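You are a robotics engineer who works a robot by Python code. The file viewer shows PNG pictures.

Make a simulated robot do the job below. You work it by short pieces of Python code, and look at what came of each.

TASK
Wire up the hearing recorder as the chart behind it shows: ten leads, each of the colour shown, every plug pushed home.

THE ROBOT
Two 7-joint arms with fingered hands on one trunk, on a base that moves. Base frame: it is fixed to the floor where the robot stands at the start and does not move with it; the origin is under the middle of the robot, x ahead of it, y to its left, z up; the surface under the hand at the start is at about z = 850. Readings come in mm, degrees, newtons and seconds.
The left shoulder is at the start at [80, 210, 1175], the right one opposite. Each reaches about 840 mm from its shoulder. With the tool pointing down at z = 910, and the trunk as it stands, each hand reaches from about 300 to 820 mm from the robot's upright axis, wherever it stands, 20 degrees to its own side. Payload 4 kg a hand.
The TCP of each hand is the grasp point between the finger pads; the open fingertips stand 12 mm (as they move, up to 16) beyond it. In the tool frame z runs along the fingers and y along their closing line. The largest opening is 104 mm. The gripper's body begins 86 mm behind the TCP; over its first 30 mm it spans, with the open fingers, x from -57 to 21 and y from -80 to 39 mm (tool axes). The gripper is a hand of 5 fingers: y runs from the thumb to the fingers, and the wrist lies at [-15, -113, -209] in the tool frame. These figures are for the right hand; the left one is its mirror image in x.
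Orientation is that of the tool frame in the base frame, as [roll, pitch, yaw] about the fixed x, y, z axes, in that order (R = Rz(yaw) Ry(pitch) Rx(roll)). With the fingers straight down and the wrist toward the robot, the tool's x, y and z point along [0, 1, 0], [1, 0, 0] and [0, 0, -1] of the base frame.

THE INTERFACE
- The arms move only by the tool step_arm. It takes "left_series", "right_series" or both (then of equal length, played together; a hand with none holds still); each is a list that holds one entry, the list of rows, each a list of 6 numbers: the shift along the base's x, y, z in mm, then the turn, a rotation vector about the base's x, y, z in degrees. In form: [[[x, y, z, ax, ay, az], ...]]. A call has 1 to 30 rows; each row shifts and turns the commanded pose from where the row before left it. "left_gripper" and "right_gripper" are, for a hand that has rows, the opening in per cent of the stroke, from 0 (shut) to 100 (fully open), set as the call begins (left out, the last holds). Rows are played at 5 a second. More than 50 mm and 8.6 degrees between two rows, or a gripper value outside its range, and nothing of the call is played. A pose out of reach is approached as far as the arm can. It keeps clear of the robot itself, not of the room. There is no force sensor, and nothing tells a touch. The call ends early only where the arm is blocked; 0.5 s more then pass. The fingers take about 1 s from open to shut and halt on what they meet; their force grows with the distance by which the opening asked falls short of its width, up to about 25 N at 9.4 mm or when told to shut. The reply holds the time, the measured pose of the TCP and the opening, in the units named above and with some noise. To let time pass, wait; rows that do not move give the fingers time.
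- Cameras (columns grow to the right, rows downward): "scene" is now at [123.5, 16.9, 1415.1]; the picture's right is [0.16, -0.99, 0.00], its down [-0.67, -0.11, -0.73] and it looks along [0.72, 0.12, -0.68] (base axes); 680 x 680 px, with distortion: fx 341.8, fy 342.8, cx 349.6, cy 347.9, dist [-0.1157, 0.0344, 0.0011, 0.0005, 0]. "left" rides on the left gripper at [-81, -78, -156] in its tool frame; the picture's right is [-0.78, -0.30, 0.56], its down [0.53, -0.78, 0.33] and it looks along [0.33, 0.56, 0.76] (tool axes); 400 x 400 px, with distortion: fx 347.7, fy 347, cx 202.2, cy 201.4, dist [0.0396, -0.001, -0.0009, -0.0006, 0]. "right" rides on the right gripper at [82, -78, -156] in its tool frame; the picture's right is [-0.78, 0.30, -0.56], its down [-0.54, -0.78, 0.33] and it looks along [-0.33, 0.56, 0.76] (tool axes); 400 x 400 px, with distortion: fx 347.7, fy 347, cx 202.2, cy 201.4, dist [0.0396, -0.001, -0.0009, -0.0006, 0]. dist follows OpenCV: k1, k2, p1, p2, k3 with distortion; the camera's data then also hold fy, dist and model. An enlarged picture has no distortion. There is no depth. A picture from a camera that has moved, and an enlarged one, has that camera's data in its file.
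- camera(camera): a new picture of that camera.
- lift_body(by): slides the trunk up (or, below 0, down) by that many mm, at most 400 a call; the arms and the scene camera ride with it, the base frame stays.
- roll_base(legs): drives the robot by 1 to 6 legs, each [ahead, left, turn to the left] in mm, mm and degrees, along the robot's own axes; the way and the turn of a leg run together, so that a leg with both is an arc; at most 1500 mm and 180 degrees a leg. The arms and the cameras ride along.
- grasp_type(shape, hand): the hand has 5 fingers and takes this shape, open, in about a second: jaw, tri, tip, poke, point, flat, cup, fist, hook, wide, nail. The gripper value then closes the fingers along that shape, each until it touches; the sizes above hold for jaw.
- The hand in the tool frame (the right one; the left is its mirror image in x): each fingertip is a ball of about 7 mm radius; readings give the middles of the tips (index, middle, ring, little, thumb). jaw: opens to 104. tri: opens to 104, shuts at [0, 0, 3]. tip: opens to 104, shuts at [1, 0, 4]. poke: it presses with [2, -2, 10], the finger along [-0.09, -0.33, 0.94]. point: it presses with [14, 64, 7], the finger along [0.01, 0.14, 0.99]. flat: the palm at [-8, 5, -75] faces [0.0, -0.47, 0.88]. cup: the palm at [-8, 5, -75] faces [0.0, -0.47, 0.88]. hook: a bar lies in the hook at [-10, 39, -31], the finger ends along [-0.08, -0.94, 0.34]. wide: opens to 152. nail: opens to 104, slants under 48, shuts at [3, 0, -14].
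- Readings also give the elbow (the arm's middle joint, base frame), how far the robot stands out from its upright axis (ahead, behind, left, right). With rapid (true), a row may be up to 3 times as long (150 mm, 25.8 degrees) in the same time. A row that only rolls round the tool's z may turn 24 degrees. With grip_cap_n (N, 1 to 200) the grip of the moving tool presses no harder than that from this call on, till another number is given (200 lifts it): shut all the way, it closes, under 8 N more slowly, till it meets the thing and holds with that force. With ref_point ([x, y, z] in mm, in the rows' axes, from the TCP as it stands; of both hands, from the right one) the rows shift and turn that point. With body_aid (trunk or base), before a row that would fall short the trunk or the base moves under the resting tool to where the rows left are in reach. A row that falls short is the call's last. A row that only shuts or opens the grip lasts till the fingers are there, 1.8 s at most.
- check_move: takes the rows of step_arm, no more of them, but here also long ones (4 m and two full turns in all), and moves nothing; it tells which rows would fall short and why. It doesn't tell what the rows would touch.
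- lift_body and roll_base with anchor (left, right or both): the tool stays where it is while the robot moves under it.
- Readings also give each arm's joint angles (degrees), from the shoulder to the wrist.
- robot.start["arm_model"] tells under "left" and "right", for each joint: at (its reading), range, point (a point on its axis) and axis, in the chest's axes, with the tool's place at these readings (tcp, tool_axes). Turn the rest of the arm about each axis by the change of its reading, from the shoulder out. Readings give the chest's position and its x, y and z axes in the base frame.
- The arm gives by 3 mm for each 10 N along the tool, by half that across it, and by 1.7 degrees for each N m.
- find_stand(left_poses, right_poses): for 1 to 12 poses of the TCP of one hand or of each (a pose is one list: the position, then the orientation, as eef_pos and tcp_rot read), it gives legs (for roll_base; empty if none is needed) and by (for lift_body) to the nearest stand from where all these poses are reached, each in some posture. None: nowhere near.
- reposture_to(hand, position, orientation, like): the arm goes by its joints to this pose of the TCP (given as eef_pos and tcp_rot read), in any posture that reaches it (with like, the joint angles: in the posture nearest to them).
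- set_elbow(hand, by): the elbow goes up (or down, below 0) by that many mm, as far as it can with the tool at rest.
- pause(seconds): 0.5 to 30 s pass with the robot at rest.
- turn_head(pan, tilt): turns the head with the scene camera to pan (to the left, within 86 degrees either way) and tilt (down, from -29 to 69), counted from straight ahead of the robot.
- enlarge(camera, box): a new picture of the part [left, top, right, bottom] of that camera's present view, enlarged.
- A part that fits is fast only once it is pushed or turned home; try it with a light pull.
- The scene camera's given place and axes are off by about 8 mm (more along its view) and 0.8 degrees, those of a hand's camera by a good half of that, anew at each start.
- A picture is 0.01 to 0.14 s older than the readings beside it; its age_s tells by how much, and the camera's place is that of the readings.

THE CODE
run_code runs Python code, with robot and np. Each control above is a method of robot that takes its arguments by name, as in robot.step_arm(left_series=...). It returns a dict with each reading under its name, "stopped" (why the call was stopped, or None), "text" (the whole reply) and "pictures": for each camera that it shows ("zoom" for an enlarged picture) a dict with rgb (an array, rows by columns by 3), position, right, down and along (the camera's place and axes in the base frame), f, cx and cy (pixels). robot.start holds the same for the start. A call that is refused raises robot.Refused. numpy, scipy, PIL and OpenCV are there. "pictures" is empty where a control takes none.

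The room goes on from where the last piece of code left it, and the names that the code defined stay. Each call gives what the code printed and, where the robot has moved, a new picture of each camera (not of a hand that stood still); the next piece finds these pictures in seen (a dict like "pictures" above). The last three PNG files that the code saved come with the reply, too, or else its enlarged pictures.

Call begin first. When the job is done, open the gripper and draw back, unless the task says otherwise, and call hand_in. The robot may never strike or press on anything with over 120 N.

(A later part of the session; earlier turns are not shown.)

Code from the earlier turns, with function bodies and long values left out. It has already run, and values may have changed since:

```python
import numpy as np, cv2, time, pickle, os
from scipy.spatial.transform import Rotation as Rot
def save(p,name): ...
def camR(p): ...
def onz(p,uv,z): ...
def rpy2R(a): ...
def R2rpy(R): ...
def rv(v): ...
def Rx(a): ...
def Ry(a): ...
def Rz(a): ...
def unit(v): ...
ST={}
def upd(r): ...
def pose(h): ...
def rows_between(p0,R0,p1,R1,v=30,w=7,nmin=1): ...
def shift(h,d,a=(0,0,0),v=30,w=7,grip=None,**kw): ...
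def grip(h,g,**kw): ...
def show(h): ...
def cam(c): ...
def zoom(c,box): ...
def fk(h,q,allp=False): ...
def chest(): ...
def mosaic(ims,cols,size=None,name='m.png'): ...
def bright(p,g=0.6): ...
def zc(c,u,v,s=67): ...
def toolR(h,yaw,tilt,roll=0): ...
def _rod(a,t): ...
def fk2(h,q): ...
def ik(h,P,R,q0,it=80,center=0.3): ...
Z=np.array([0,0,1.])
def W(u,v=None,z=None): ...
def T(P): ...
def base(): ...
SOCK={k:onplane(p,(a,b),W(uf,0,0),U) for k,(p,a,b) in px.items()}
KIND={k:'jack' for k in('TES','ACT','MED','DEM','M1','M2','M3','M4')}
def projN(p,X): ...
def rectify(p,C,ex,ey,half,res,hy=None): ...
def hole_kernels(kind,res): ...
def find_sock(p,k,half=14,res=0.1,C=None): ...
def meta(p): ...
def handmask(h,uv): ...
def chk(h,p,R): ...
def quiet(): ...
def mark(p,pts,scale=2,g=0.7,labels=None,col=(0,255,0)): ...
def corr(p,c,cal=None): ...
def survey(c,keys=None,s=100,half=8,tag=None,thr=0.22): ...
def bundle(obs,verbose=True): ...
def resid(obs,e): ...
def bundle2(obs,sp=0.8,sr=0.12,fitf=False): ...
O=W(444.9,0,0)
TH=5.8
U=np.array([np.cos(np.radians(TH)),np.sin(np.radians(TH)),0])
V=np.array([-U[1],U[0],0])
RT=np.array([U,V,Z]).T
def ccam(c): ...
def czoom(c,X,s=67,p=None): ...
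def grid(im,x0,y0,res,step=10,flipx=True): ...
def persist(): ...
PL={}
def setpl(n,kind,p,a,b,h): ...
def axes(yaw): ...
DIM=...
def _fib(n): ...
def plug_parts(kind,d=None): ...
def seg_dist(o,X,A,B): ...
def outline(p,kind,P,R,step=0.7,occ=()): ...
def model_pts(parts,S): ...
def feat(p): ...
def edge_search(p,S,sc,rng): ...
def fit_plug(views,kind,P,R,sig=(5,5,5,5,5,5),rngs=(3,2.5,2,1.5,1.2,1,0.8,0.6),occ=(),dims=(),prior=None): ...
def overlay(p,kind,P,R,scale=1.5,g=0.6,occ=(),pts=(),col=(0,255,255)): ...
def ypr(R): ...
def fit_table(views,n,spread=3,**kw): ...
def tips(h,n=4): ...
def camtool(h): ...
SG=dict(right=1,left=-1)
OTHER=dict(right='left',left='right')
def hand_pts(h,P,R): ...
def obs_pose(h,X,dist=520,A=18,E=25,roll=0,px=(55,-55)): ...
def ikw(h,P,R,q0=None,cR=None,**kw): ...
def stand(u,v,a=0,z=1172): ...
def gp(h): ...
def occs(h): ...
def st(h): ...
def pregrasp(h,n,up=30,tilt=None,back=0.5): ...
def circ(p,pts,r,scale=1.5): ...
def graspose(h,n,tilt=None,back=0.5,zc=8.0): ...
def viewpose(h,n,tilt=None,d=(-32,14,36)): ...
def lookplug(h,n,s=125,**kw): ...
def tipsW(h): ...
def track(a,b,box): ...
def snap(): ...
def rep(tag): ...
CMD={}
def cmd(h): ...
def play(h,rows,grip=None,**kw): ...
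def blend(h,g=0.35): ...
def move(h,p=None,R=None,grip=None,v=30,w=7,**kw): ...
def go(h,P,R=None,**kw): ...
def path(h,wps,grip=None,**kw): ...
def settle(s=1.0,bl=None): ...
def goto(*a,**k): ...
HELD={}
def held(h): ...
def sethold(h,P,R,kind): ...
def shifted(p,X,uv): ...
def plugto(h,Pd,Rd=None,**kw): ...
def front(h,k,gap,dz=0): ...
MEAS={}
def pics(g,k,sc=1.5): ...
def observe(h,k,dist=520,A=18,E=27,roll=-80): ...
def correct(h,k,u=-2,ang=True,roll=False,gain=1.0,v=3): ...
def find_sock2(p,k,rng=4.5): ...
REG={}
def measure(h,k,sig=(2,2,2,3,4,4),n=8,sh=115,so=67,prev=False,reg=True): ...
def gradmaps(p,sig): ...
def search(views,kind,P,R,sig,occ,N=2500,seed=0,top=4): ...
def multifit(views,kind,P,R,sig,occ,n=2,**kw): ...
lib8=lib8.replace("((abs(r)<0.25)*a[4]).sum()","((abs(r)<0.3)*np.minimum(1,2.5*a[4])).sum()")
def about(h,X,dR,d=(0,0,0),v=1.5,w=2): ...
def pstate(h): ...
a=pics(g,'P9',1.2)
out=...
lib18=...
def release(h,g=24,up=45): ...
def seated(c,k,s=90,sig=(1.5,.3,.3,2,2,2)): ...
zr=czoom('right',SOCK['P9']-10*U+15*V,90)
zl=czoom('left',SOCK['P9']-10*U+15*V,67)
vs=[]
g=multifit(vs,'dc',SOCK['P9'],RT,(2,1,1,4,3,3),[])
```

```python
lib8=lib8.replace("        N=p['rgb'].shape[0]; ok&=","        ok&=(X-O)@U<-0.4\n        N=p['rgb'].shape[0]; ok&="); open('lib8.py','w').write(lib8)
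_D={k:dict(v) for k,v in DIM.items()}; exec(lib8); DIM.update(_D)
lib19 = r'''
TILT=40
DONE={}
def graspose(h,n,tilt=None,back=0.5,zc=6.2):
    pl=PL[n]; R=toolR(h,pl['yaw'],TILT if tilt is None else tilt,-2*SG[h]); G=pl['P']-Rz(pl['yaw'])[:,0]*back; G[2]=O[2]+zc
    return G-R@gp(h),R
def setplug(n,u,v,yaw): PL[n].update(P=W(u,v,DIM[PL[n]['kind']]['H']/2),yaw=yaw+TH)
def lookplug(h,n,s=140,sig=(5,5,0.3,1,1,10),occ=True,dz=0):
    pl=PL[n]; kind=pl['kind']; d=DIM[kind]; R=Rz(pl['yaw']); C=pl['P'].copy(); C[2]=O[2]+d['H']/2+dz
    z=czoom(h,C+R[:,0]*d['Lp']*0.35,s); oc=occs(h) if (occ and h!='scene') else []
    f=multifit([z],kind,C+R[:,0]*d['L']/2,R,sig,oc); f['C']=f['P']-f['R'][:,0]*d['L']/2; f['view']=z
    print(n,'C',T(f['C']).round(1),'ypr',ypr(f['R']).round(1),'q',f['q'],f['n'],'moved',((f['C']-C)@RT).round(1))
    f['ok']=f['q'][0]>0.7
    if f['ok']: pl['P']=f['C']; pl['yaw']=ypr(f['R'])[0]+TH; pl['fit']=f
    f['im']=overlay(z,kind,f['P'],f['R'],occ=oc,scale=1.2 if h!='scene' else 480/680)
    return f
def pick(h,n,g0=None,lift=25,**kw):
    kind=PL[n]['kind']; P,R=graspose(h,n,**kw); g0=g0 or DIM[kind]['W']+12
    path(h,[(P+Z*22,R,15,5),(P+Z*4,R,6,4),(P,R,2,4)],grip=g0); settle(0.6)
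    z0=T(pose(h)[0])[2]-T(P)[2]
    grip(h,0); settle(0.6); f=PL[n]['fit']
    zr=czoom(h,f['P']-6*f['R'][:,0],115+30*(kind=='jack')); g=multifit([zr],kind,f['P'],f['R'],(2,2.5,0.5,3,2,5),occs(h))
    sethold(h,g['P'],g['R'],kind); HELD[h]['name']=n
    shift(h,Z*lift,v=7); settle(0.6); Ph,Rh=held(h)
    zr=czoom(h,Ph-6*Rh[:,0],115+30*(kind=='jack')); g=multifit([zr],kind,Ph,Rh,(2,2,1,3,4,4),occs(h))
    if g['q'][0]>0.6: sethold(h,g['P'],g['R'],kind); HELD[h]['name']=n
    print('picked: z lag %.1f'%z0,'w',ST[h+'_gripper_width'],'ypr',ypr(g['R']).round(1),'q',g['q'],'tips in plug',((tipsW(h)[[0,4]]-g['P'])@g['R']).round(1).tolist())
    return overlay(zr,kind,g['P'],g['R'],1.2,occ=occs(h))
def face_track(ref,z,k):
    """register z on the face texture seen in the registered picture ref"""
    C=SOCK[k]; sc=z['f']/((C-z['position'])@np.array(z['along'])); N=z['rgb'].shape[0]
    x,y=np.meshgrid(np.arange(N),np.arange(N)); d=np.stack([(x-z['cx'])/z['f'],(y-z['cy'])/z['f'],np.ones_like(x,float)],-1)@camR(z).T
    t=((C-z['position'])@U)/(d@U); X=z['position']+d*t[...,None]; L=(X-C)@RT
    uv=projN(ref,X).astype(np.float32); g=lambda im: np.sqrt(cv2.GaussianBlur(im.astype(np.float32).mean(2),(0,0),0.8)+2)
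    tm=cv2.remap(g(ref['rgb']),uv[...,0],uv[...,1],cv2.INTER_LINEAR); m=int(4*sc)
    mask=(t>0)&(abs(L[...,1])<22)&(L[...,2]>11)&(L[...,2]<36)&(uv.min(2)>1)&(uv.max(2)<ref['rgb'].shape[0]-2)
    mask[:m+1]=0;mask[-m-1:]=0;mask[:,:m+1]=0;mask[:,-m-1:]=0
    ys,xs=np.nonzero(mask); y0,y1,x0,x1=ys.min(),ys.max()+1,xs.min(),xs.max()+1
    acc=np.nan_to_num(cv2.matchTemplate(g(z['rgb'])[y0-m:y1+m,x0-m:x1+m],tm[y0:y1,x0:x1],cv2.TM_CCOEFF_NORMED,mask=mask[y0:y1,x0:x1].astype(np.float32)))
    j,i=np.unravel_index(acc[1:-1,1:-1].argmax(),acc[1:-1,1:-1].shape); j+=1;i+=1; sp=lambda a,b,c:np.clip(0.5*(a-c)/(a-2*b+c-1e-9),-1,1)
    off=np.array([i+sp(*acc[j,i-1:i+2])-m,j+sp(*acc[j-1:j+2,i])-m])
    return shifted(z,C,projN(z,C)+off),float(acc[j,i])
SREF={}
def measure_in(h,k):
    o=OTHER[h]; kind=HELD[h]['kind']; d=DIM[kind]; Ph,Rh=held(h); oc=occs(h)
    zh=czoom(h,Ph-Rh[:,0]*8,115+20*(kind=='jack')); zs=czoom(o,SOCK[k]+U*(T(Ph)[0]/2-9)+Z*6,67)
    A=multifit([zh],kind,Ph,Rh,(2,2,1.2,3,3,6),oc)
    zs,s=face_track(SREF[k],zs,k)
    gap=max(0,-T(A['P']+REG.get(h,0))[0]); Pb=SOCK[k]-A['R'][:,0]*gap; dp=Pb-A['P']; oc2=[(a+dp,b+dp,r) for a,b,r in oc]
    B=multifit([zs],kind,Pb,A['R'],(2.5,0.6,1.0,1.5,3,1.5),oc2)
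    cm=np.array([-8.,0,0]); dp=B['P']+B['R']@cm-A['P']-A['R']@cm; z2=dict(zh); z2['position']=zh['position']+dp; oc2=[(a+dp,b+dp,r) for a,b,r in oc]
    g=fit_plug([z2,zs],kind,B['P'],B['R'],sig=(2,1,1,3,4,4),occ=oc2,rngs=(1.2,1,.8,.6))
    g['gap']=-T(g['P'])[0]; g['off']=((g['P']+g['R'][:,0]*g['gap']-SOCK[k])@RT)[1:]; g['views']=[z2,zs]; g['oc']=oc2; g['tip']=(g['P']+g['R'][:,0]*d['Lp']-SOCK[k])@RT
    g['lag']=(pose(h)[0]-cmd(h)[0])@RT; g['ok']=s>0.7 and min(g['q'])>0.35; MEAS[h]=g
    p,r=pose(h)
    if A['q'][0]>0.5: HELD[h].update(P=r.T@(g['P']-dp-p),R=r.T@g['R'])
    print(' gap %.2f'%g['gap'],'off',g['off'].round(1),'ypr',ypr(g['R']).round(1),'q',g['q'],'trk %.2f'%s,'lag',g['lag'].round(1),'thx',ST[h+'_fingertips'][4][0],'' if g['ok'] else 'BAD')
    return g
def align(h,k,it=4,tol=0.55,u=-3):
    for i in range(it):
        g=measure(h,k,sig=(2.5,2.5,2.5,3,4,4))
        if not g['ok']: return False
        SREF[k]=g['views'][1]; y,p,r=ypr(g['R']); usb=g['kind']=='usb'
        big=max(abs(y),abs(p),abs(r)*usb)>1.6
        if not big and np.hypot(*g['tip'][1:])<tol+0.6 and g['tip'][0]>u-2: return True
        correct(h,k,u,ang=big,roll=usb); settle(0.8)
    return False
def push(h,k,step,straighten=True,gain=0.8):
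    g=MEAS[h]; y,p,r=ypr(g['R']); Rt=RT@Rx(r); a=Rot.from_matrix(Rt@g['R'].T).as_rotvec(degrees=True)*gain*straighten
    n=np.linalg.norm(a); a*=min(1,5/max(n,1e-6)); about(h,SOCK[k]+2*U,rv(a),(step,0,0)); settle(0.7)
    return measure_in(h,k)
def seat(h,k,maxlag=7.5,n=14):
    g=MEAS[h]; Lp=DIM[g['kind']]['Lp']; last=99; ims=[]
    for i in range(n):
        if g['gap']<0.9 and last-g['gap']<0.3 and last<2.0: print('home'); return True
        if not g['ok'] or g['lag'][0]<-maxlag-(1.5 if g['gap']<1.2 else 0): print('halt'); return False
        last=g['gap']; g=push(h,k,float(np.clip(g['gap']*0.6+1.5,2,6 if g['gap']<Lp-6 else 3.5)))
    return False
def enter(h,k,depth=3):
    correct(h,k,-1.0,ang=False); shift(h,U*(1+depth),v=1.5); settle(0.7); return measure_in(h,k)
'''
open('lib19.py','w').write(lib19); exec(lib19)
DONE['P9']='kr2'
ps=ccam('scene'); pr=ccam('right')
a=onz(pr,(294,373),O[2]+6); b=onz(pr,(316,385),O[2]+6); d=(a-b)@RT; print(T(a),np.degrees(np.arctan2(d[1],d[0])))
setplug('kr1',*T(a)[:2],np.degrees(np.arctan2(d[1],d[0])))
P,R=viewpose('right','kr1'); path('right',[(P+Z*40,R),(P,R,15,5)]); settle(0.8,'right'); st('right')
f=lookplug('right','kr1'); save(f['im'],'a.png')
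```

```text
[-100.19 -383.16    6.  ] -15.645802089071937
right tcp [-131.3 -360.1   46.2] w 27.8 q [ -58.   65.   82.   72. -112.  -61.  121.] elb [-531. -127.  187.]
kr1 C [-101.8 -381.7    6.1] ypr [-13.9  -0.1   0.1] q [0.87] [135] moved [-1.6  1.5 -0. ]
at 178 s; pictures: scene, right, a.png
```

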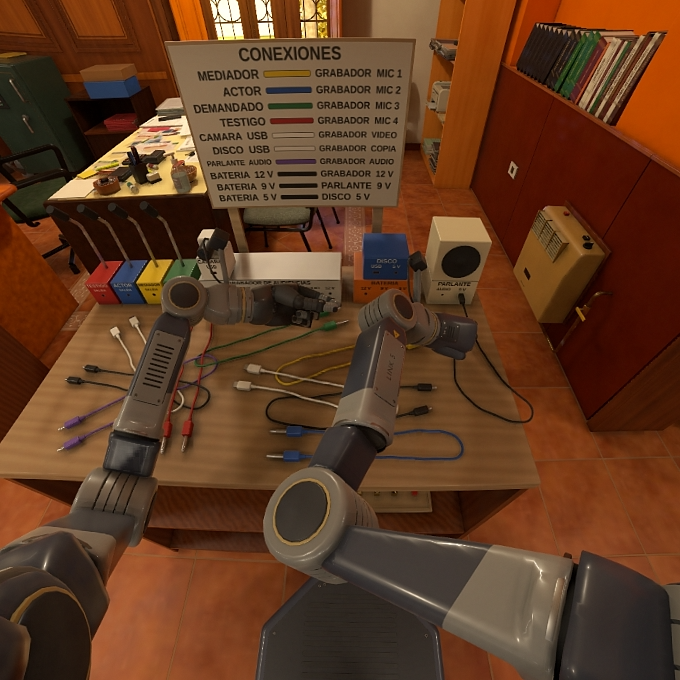

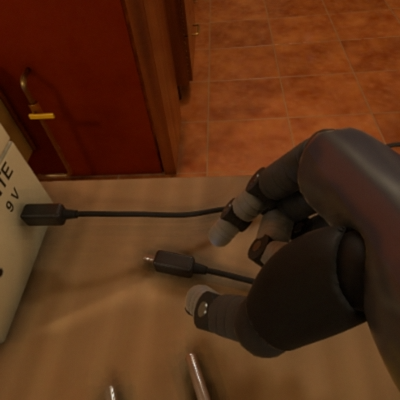

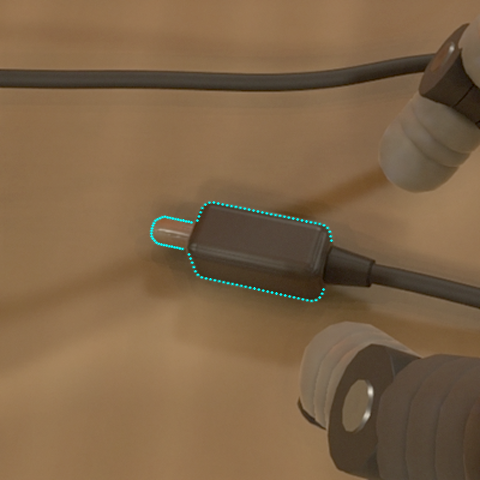

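```python
lib20 = r'''
def clear(h,wps):
    p0,R0=cmd(h); mz=1e9; mu=-1e9
    for w in wps:
        P=w[0] if w[0] is not None else p0; R=w[1] if w[1] is not None else R0; a=Rot.from_matrix(R@R0.T).as_rotvec(degrees=True)
        for t in np.linspace(0,1,12):
            hp,r=hand_pts(h,p0+t*(P-p0),rv(a*t)@R0); tt=T(hp); mz=min(mz,(tt[2:,2]-r[2:]).min()); mu=max(mu,(tt[:,0]+r).max())
        p0,R0=P,R
    return round(mz),round(mu)
def chkp(h,wps):
    p0,R0=cmd(h); rows=[]
    for w in wps:
        P=w[0] if w[0] is not None else p0; R=w[1] if w[1] is not None else R0; rows+=rows_between(p0,R0,P,R,70,18); p0,R0=P,R
    t=robot.check_move(**{h+'_series':[rows[:30]]})['text']; ok='every row is in reach' in t
    if not ok: print(h,t[:700])
    return ok
def safe(h,wps,grip=None,zmin=5,umax=5):
    mz,mu=clear(h,wps)
    if mz<zmin or mu>umax: raise Exception('clearance %s z %s u %s'%(h,mz,mu))
    if not chkp(h,wps): raise Exception('reach')
    r=path(h,wps,grip)
    if r.get('bad'): raise Exception('fell short')
    return r
def park_obs(o,u=-250,z=230):
    """observer hand o to its travelling pose beside the robot"""
    b=base(); P,R=obs_pose(o,W(-15,b[1]+SG[o]*260,30),520,18,27,-80); t=T(P)
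    return safe(o,[(cmd(o)[0]+Z*max(0,z-T(cmd(o)[0])[2])*0.7,None),(W(u,t[1]-SG[o]*60,z),R)],grip=10)
def overview(name='b.png',box=None,g=0.7):
    p=ccam('scene'); c=projN(p,np.array([W(u,v,0) for u in(-440,40) for v in(-470,510)])); lo=np.clip(c.min(0),0,679); hi=np.clip(c.max(0),0,679)
    s=min(680,(hi-lo).max())/2+10; s=min(s,hi[1]-lo[1]+60) if False else s; my=np.clip((lo[1]+hi[1])/2,s/2,680-s/2); res=0.8; tot=None
    for mx in (lo[0]+s/2,hi[0]-s/2):
        z=corr(zc('scene',np.clip(mx,s/2,680-s/2),my,s),'scene'); im=rectify(z,W(-205,20,6),-V,-U,500,res,245)
        tot=im if tot is None else np.where((tot.sum(2)<1)[...,None]|(cv2.erode((tot.sum(2)>0).astype(np.uint8),np.ones((5,5)))==0)[...,None],np.maximum(im,tot),tot)
    im=bright(tot,g).copy()
    for v in range(-450,501,50):
        for u in range(-400,1,50):
            x,y=int(round((520-v)/res)),int(round((40-u)/res)); cv2.drawMarker(im,(x,y),(0,255,255),cv2.MARKER_CROSS,5,1)
            if u==-400: cv2.putText(im,str(v),(x-14,im.shape[0]-6),0,0.42,(0,255,255),1)
            if v==500: cv2.putText(im,str(u),(0,y-4),0,0.42,(0,255,255),1)
    save(im,name); return im
def ov(x,y): return 40-y*0.8,520-x*0.8
def setpx(n,a,b):
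    """a = body middle, b = pin tip, in overview pixels"""
    A=np.array(ov(*a));B=np.array(ov(*b)); setplug(n,A[0],A[1],np.degrees(np.arctan2(B[1]-A[1],B[0]-A[0]))); print(n,A.round(),round(PL[n]['yaw']-TH))
'''
open('lib20.py','w').write(lib20); exec(lib20)
safe('left',[(W(-260,120,230),toolR('left',TH-70,30))],grip=28); st('left')
park_obs('right'); st('right')
goto(-738,-480)
P,R=viewpose('left','y2'); safe('left',[(P+Z*50,R),(P,R,15,5)]); settle(0.8,'left'); st('left')
f=lookplug('left','y2'); save(f['im'],'a.png')
```

```text
left tcp [-259.   119.4  229.4] w 27.8 q [ 65.  62. -42. 114.  63. -97.  53.] elb [-557.  293.  168.]
right tcp [-250.4 -243.1  231.4] w 8.6 q [ -27.  108.  114.   97.  -57. -115.  -19.] elb [-413. -222.  420.]
base [-737.36 -479.72   -0.4 ]
left tcp [-157.4 -256.    45.9] w 27.8 q [ 60.  35. -56.  94.  47. -60.  34.] elb [-586. -122.   68.]
y2 C [-131.  -284.8    7.2] ypr [-68.2  -0.6   0.2] q [0.89] [227] moved [ 1.2 -0.9 -0. ]
at 193 s; pictures: scene, right, left, a.png
```

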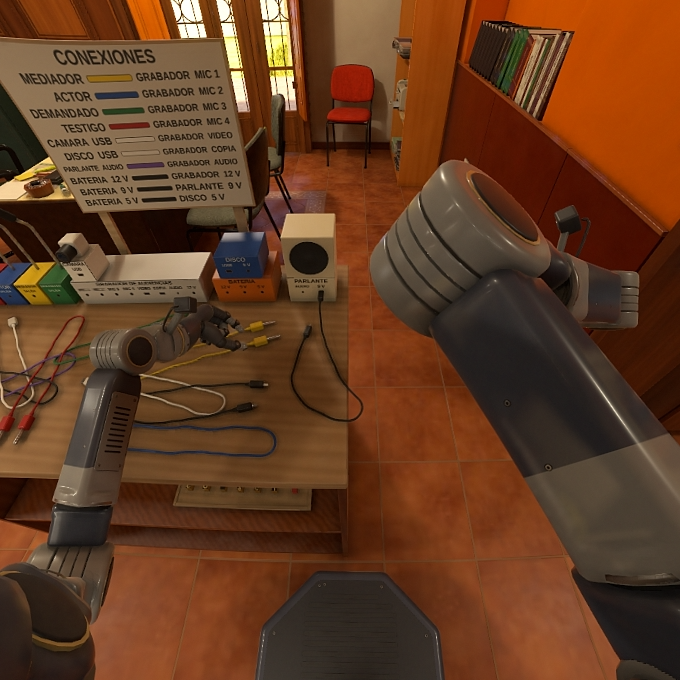

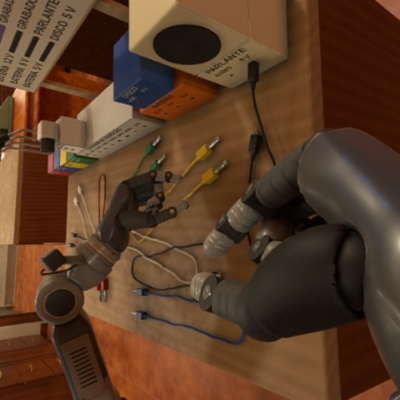

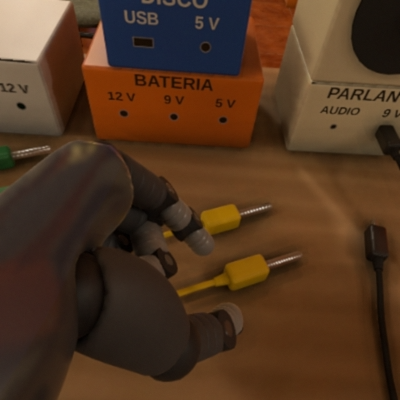

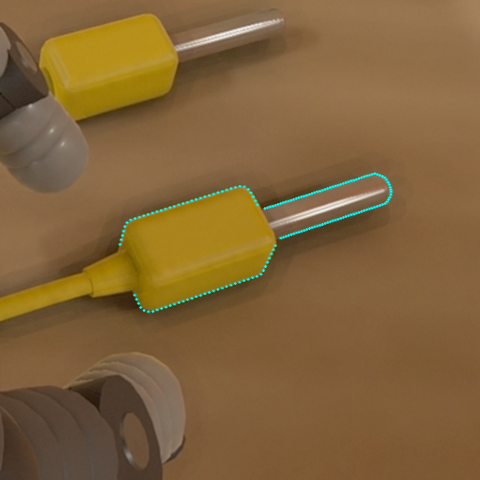

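```python
f2=fit_plug([f['view']],'jack',f['P'],f['R'],sig=(3,3,.1,.5,.5,5),dims=('L','W','H','Lp'),rngs=(1.2,1,.8,.6),occ=occs('left')); print(DIM['jack'],f2['q'])
DIM['jack'].update(W=(DIM['jack']['W']+DIM['jack']['H'])/2); DIM['jack']['H']=DIM['jack']['W']
im=pick('left','y2',zc=7); st('left')
mosaic([im,cv2.resize(bright(czoom('right',held('left')[0],80)),(480,480))],2,name='a.png')
```

```text
{'L': 27.13669696534899, 'W': 14.344064852534965, 'H': 14.441949193693386, 'r': 2.2, 'Lp': 29.189141945296615, 'a': 3.175, 'b': 3.175, 'c': 0.8} [0.9]
picked: z lag -0.4 w 9.6 ypr [-70.6  -1.2   1.7] q [0.84] tips in plug [[-13.4, 13.2, -0.8], [-14.8, -11.8, -0.0]]
left tcp [-130.4 -282.6   32.2] w 9.6 q [ 52.  35. -56.  91.  38. -56.  44.] elb [-573. -134.   65.]
at 200 s; pictures: scene, left, a.png
```

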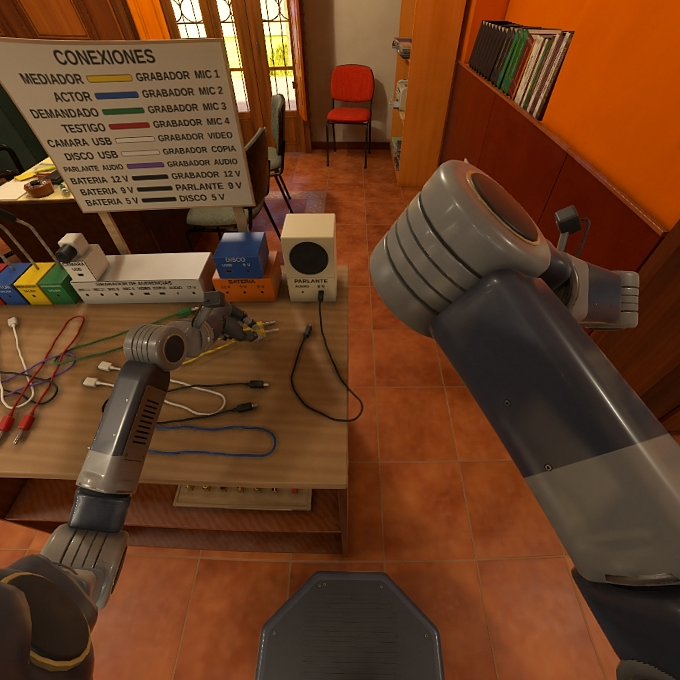

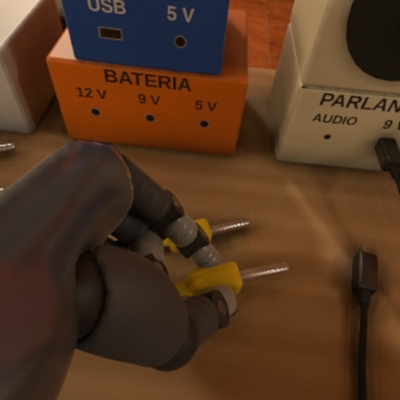

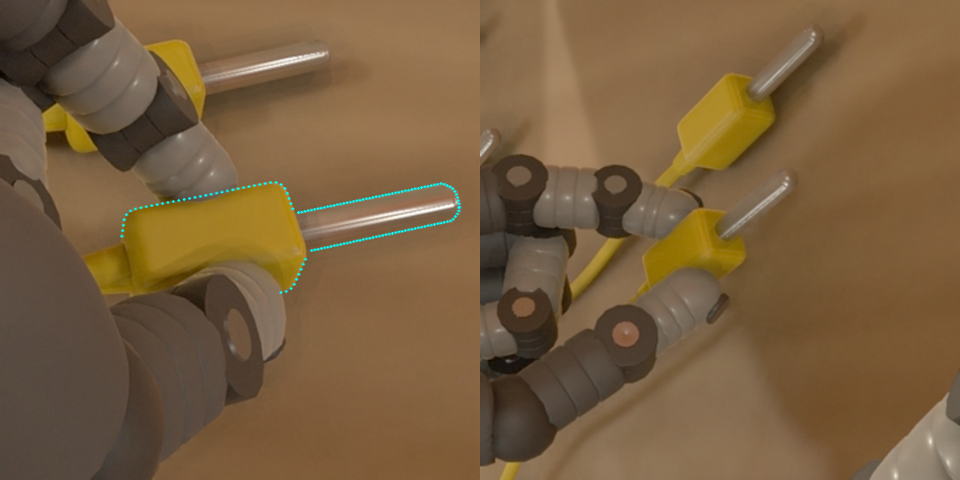

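```python
P,R=cmd('left'); safe('left',[(P+Z*30-V*30,None,15,5),(P+Z*120-V*80-U*20,Rz(30)@R,20,5)])
b=base(); P,R=obs_pose('right',W(-15,b[1]+260,30),520,18,27,-80); P=P+Z*60-U*60
r=upd(robot.reposture_to(hand='right',position=P.tolist(),orientation=R2rpy(R).tolist(),like=[-35,45,40,85,-87,-75,-60])); CMD.pop('right'); st('right')
upd(robot.turn_head(pan=25,tilt=50))
```

```text
Traceback (most recent call last):
  File "code48", line 4, in <module>
    r=upd(robot.reposture_to(hand='right',position=P.tolist(),orientation=R2rpy(R).tolist(),like=[-35,45,40,85,-87,-75,-60])); CMD.pop('right'); st('right')
                                                                                                                               ~~~~~~~^^^^^^^^^
KeyError: 'right'
at 204 s; pictures: scene, right, left
```

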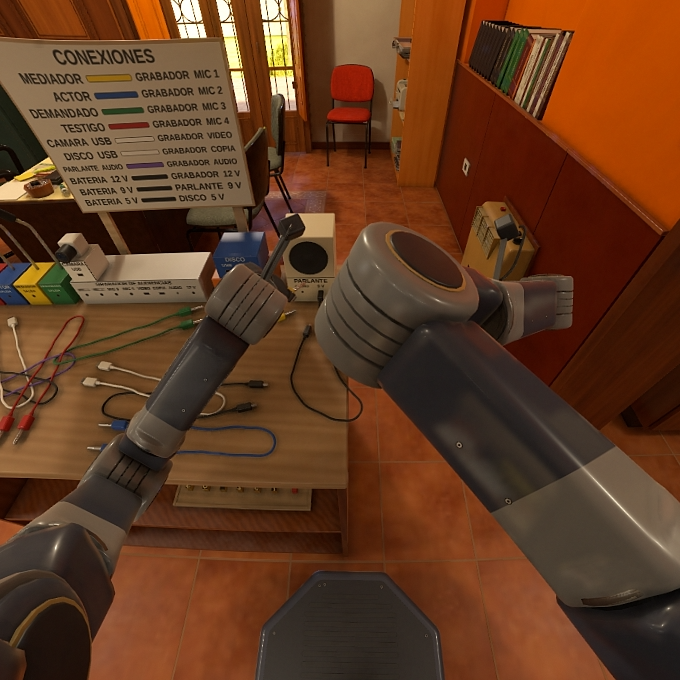

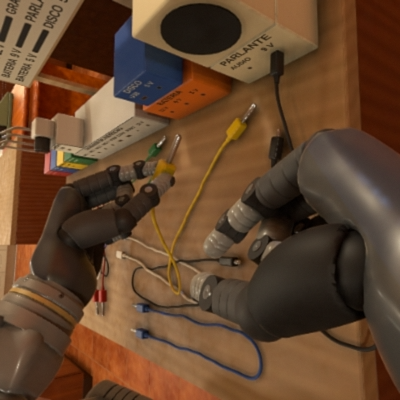

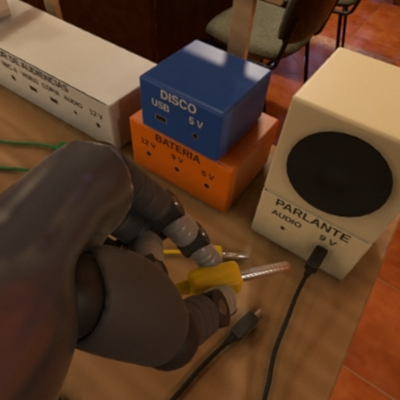

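```python
CMD.pop('right',None); st('right'); print(r['text'][:300])
r=upd(robot.set_elbow(hand='right',by=-200)); print(r['text'][:200]); st('right')
z=czoom('right',W(-200,-200,30),200); save(cv2.resize(bright(z),(700,700)),'a.png')
```

```text
right tcp [-228.5 -509.8  202.7] w 8.6 q [ -36.  102.  114.   93.  -45. -110.  -13.] elb [-434. -503.  387.]
t: 203.8
left_eef_pos: [767.9, -221.4, 1009.1]
left_tcp_rot: [177.5, 40.0, 146.0]
left_gripper_width: 9.6
left_shape: tip
left_fingertips: [[-0.9, 10.3, 4.3], [8.8, -2.5, -58.3], [25.0, -4.2, -65.2], [36.6, -5.3, -70.3], [-1.7, -12.5, 1.7]]
left_joint angles: [22.7, 47.7, -51.9, 105.8, 0.3, -95.9, 9
t: 205.2
left_eef_pos: [767.7, -221.3, 1008.7]
left_tcp_rot: [177.5, 40.0, 146.0]
left_gripper_width: 9.6
left_shape: tip
left_fingertips: [[-0.9, 10.3, 4.3], [8.8, -2.5, -58.3], [25.0, -4.2, -65.2], 
right tcp [-228.9 -509.6  202.8] w 8.6 q [ -39.   92.  104.   93.  -32. -116.   -5.] elb [-440. -490.  334.]
at 206 s; pictures: scene, a.png
```

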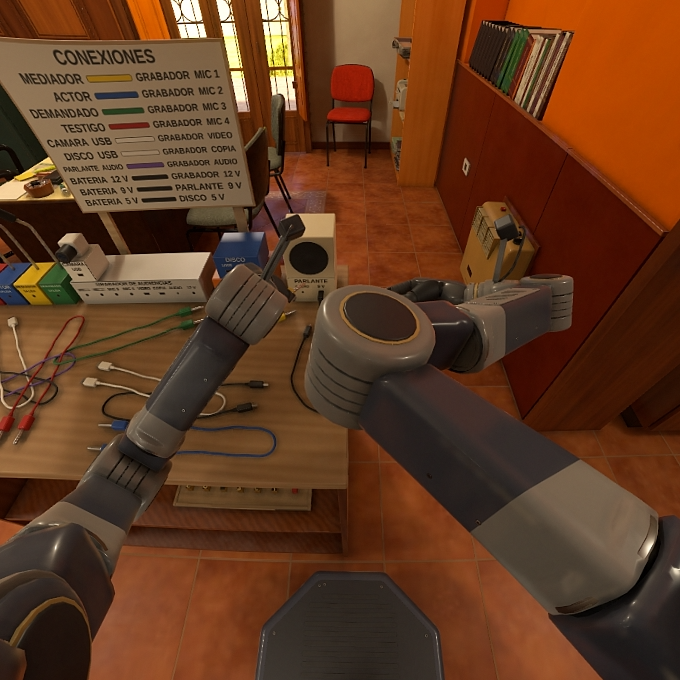

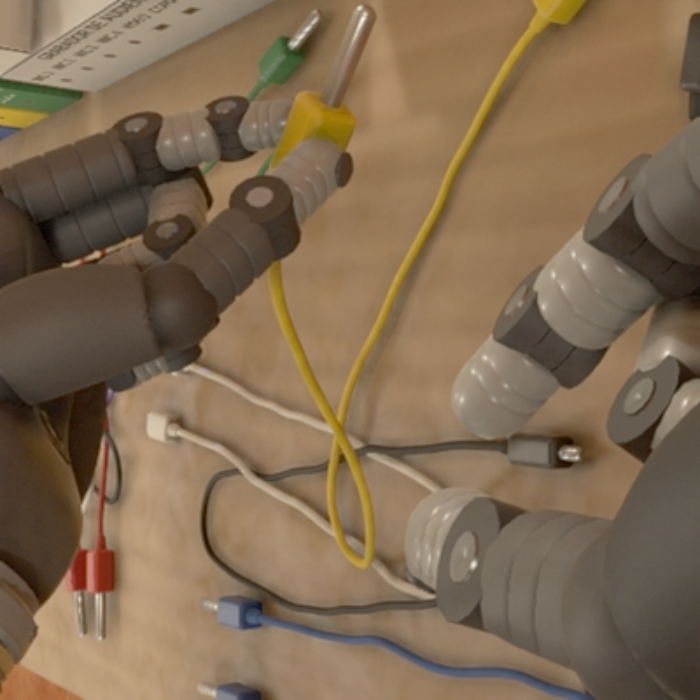

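```python
def wrist(h):
    P,R=cmd(h); return P+R@[-15*SG[h],-113,-209]
P0,R0=cmd('right'); Wc=wrist('right'); dR=Rz(-55)
print(T(Wc),T(Wc+dR@(P0-Wc)))
path('right',[(Wc+dR@(P0-Wc),dR@R0)]); st('right')
upd(robot.set_elbow(hand='right',by=-300)); st('right')
```

```text
[-281.69 -735.46  256.18] [ -66.34 -649.16  202.8 ]
right tcp [ -65.8 -647.9  202.5] w 8.6 q [-38.  96. 108.  93. -19. -64.  12.] elb [-439. -495.  357.]
right tcp [ -66.  -647.9  202.6] w 8.6 q [ -4.  35.  14.  93.  21. -63.  88.] elb [-500. -676.   61.]
at 211 s; pictures: scene, right
```

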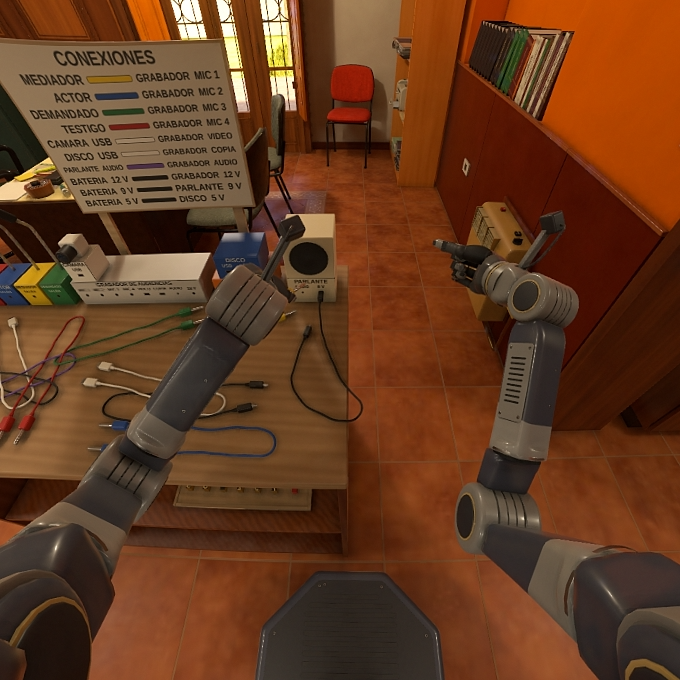

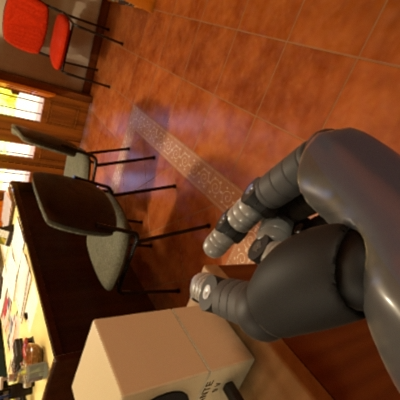

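```python
q,err,mg,pts=ikw('right',P0,R0,[-35,45,40,85,-87,-75,-60]); print(q,err,mg,T(pts[3]))
for s in ([30,60,-50,90,60,-70,60],[0,35,14,93,21,-63,88],[-35,45,40,85,-87,-75,-60]):
    q,err,mg,pts=ikw('right',P0,R0,s,center=0.02); print(q,err,mg,T(pts[3]))
```

```text
[ -35.7   101.11  114.47   92.31  -44.4  -108.71  -12.57] 2.098675433682041e-13 6.292344116320976 [-432.23 -508.91  384.38]
[ 35.95  42.2  -43.14  92.31  85.12 -72.59  67.17] 4.912957309002405e-13 42.406109823447196 [-516.31 -816.4    86.06]
[  4.98  34.66   1.39  92.31  65.83 -92.42  62.02] 2.790875900438616e-13 22.57694624480925 [-507.85 -706.29   60.1 ]
[ -36.73   98.74  111.81   92.31  -41.24 -110.46  -10.56] 2.713951808315024e-13 4.537274834795397 [-433.66 -502.97  371.36]
at 211 s; pictures: none, as the robot has not moved
```

```python
QOBS=[36,42,-43,92,85,-73,67]
def repost(h,P,R,like):
    r=upd(robot.reposture_to(hand=h,position=list(map(float,P)),orientation=R2rpy(R).tolist(),like=[float(a) for a in like])); settle(0.6); CMD.pop(h,None); st(h)
repost('right',P0,R0,QOBS)
b=base(); Pg=W(-170,b[1]+240,170); safe('left',[(Pg,toolR('left',TH-25,40),20,5)]); st('left')
goto(-738,-270)
```

```text
right tcp [-228.3 -510.1  203.3] w 8.6 q [ 52.  64. -78.  93. 112. -47.  63.] elb [-515. -916.  185.]
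left tcp [-171.3 -240.2  168.3] w 9.6 q [  36.   46.  -47.  112.    1. -101.   95.] elb [-499. -141.   97.]
base [-738.19 -270.16   -0.8 ]
at 220 s; pictures: scene, right, left
```

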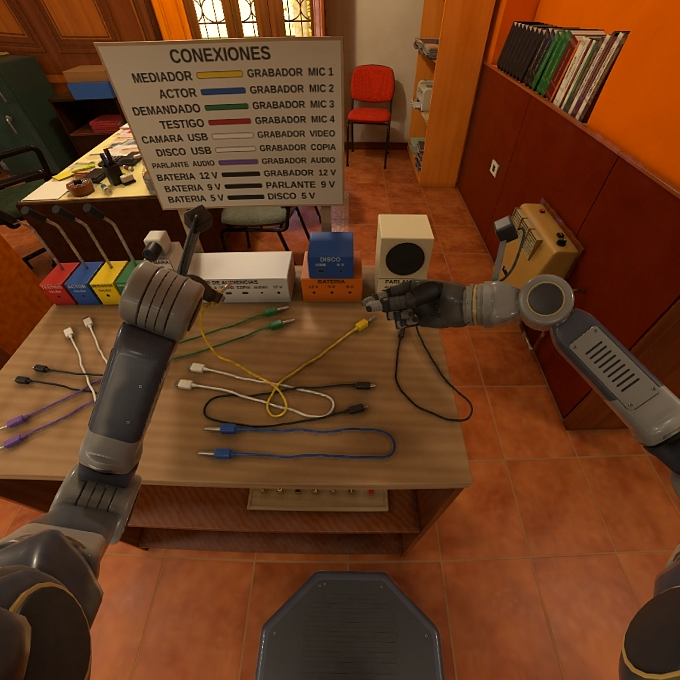

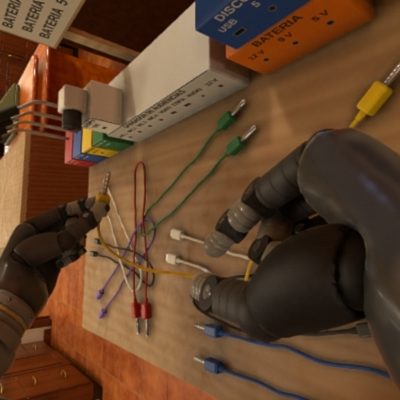

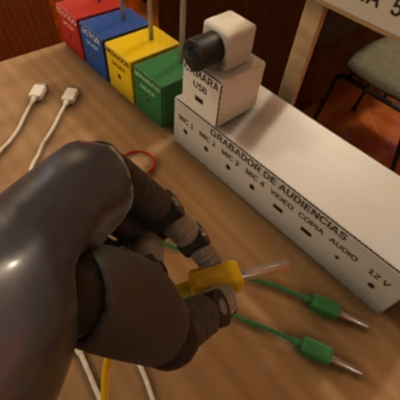

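```python
for y in (180,260,340):
  cR=stand(-738,176-y)
  for s in ([36,46,-47,112,1,-101,95],[0,50,0,60,-50,-80,120],[-38,68,81,55,-110,-47,107]):
    q,err,mg,pts=ikw('left',SOCK['M1']-40*U,toolR('left',TH,40),s,cR,center=0.01); print(y,q.round(),round(err,1),round(mg),T(pts[3]).round())
```

```text
180 [  2.  53. -43.  55. -18. -88. 133.] 0.0 27 [-431.  228.  127.]
180 [-16.  47.  -2.  55. -46. -80. 121.] 0.0 35 [-462.  150.  100.]
180 [ -44.   66.   78.   55. -106.  -50.  113.] 0.0 53 [-480.   -0.  193.]
260 [ 14.  50. -44.  60. -17. -83. 127.] 0.0 32 [-450.  192.  115.]
260 [ -7.  44.  -0.  60. -43. -75. 112.] 0.0 40 [-469.  101.   88.]
260 [ -39.   67.   83.   60. -101.  -41.  100.] 0.0 57 [-458.  -63.  200.]
340 [ 24.  49. -44.  62. -15. -76. 120.] 0.0 39 [-467.  145.  112.]
340 [  1.  43.   1.  62. -39. -68. 104.] 0.0 47 [-471.   49.   86.]
340 [-30.  70.  88.  62. -96. -34.  86.] 0.0 54 [-427. -114.  214.]
at 220 s; pictures: none, as the robot has not moved
```

```python
lib21 = r'''
def rehold(h,sig=(2,2,1,3,6,6)):
    kind=HELD[h]['kind']; Ph,Rh=held(h); n=HELD[h].get('name')
    z=czoom(h,Ph-6*Rh[:,0],120+35*(kind=='jack')); g=multifit([z],kind,Ph,Rh,sig,occs(h))
    d=Rot.from_matrix(Rh.T@g['R']).as_rotvec(degrees=True)
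    print('rehold q',g['q'],'turned',d.round(1),'shift',((g['P']-Ph)@Rh).round(1),'w',ST[h+'_gripper_width'])
    if g['q'][0]>0.55: sethold(h,g['P'],g['R'],kind); HELD[h]['name']=n
    g['im']=overlay(z,kind,g['P'],g['R'],1.2,occ=occs(h)); return g
def approach(h,k,**kw):
    observe(h,k,**kw)
    usb=HELD[h]['kind']=='usb'
    P,R=plugto(h,front(h,k,45,35)); safe(h,[(P,R,20,6)]); settle(0.6,h); g=rehold(h)
    if g['q'][0]<0.55: return False
    P,R=plugto(h,front(h,k,18)); P2,_=plugto(h,front(h,k,7)); safe(h,[(P,R,12,4),(P2,R,5,4)],umax=12); settle(0.8,h); st(h); return True
'''
open('lib21.py','w').write(lib21); exec(lib21)
goto(-738,-104); print(rehold('left')['q'])
if approach('left','M1'):
    ok=align('left','M1'); print(ok); mosaic(pics(MEAS['left'],'M1',1.2),2,name='a.png')
```

```text
base [-737.76 -108.58   -0.7 ]
rehold q [0.62] turned [ 0.6 -2.5  0.7] shift [-1.2  0.8  0.5] w 9.6
[0.62]
rehold q [0.91] turned [ 1.3  2.1 -2.3] shift [-0.2 -0.8 -0.8] w 9.5
left tcp [-52.7 178.9  30.5] w 8.8 q [ 20.  48. -47.  66. -16. -86. 129.] elb [-458.  186.  110.]
tip [-7.48  2.29 -1.05] ypr [-0.4  2.  -0.5] q [0.86 0.93] [178, 190] | l 0.99 [0.4 0.8] r 0.98 [ 1.6 -0.5] 
tip [-2.96  0.7  -0.24] ypr [ 0.4 -0.1 -1.1] q [0.75 0.87] [198, 186] | l 0.98 [1.2 0. ] r 0.97 [ 1.6 -0.5] 
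True
at 232 s; pictures: scene, right, left, a.png
```

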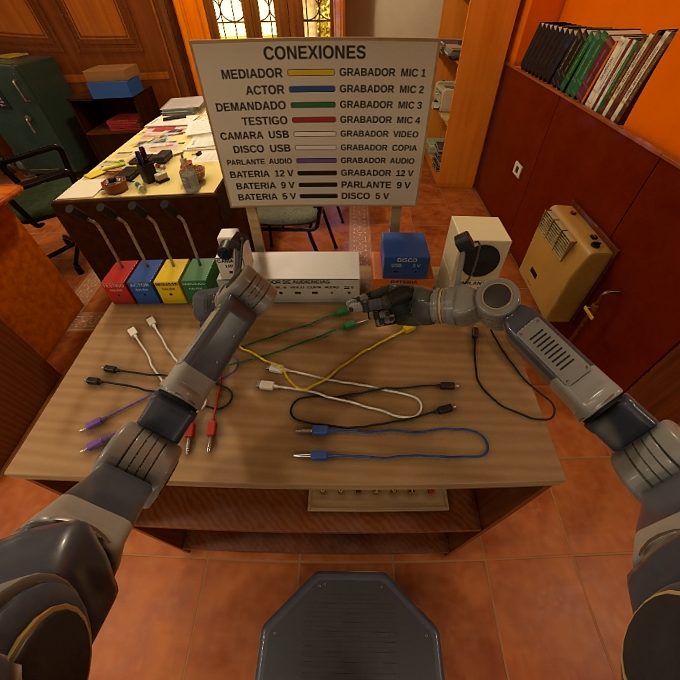

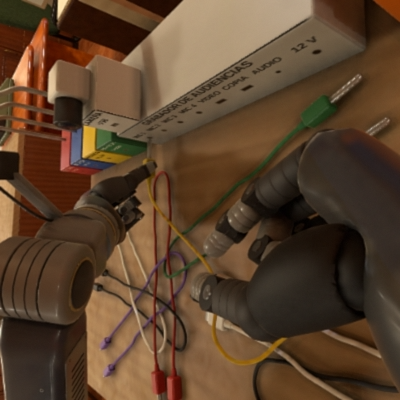

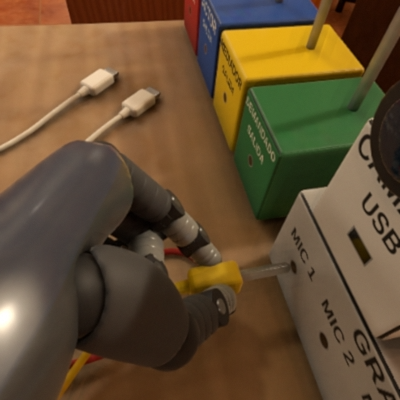

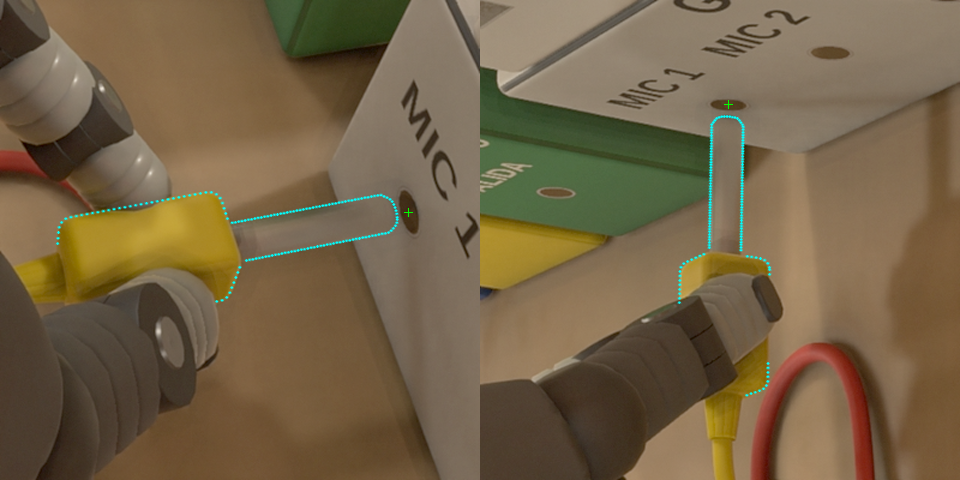

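```python
g=enter('left','M1'); a=pics(g,'M1',1.0)
ok=seat('left','M1'); mosaic(a+pics(MEAS['left'],'M1',1.0),4,name='a.png')
```

```text
gap 26.24 off [-0.1 -0. ] ypr [ 0.8 -0.4 -2.1] q [0.78 0.84] trk 0.97 lag [ 1.1  1.5 -1.3] thx -1.0 
 gap 22.63 off [-0.1  0.3] ypr [ 1.1 -0.4 -4.1] q [0.89 0.82] trk 0.95 lag [ 0.7  0.7 -1.5] thx -1.0 
 gap 18.90 off [0.3 0.4] ypr [-0.3 -1.4 -4.3] q [0.95 0.85] trk 0.91 lag [-1.9  1.8 -0.7] thx -1.0 
 gap 12.37 off [-0.   0.2] ypr [ 0.6 -0.1 -4.1] q [0.83 0.83] trk 0.88 lag [-1.8  0.9 -0.7] thx -1.0 
 gap 10.51 off [-0.1  0.4] ypr [-0.2 -0.2 -3.8] q [0.79 0.83] trk 0.88 lag [-4.8  1.8  0.4] thx 0.0 
 gap 3.93 off [0.  0.4] ypr [ 0.1  0.3 -3.6] q [0.96 0.98] trk 0.89 lag [-4.5  1.  -0.3] thx 0.0 
 gap 0.34 off [0.  0.4] ypr [ 0.2 -0.2 -3.7] q [1. 1.] trk 0.91 lag [-4.4  1.5 -0.5] thx 0.0 
 gap 0.32 off [0.  0.4] ypr [ 0.1 -0.3 -4. ] q [0.89 0.95] trk 0.90 lag [-6.1  0.4 -1. ] thx 0.0 
home
at 246 s; pictures: scene, left, a.png
```

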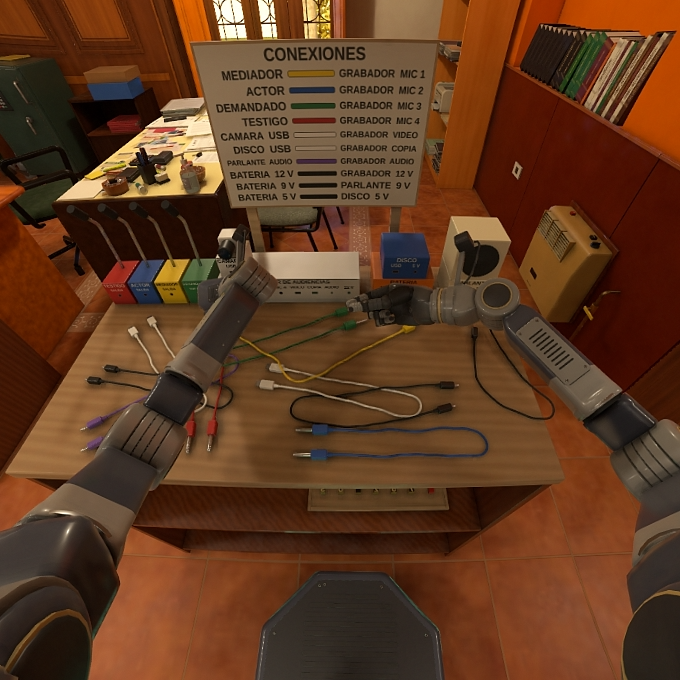

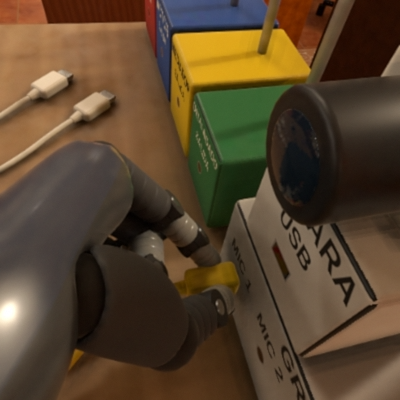

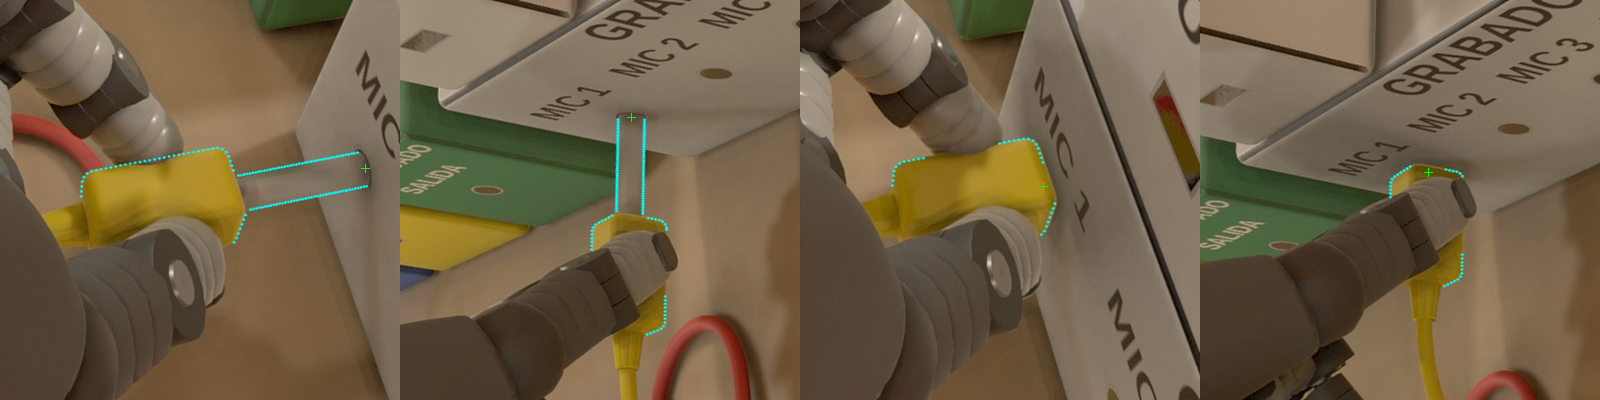

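```python
release('left'); DONE['M1']='y2'
zs=czoom('right',SOCK['M1']-15*U,67); zs,s=face_track(SREF['M1'],zs,'M1'); g=multifit([zs],'jack',SOCK['M1'],RT,(1.5,.2,.4,4,2,2),[]); print('after release gap',-T(g['P'])[0],ypr(g['R']),g['q'],s)
b=base(); safe('left',[(cmd('left')[0]+Z*60-U*80,None),(W(-200,b[1]+330,200),toolR('left',TH-60,35))]); st('left')
P,R=cmd('right'); safe('right',[(P+Z*70-U*60-V*60,None)])
goto(-738,-400)
ps=ccam('scene'); z=czoom('scene',W(-150,-200,0),260); save(bright(z,.7),'a.png')
```

```text
after release gap 0.24812469732039344 [ 0.27  0.07 -2.55] [0.96] 0.8306550979614258
left tcp [-200.4  222.3  200. ] w 23.0 q [ 57.  52. -32. 103.  48. -93.  45.] elb [-543.  295.  119.]
base [-737.11 -397.12   -0.6 ]
at 259 s; pictures: scene, right, left, a.png
```

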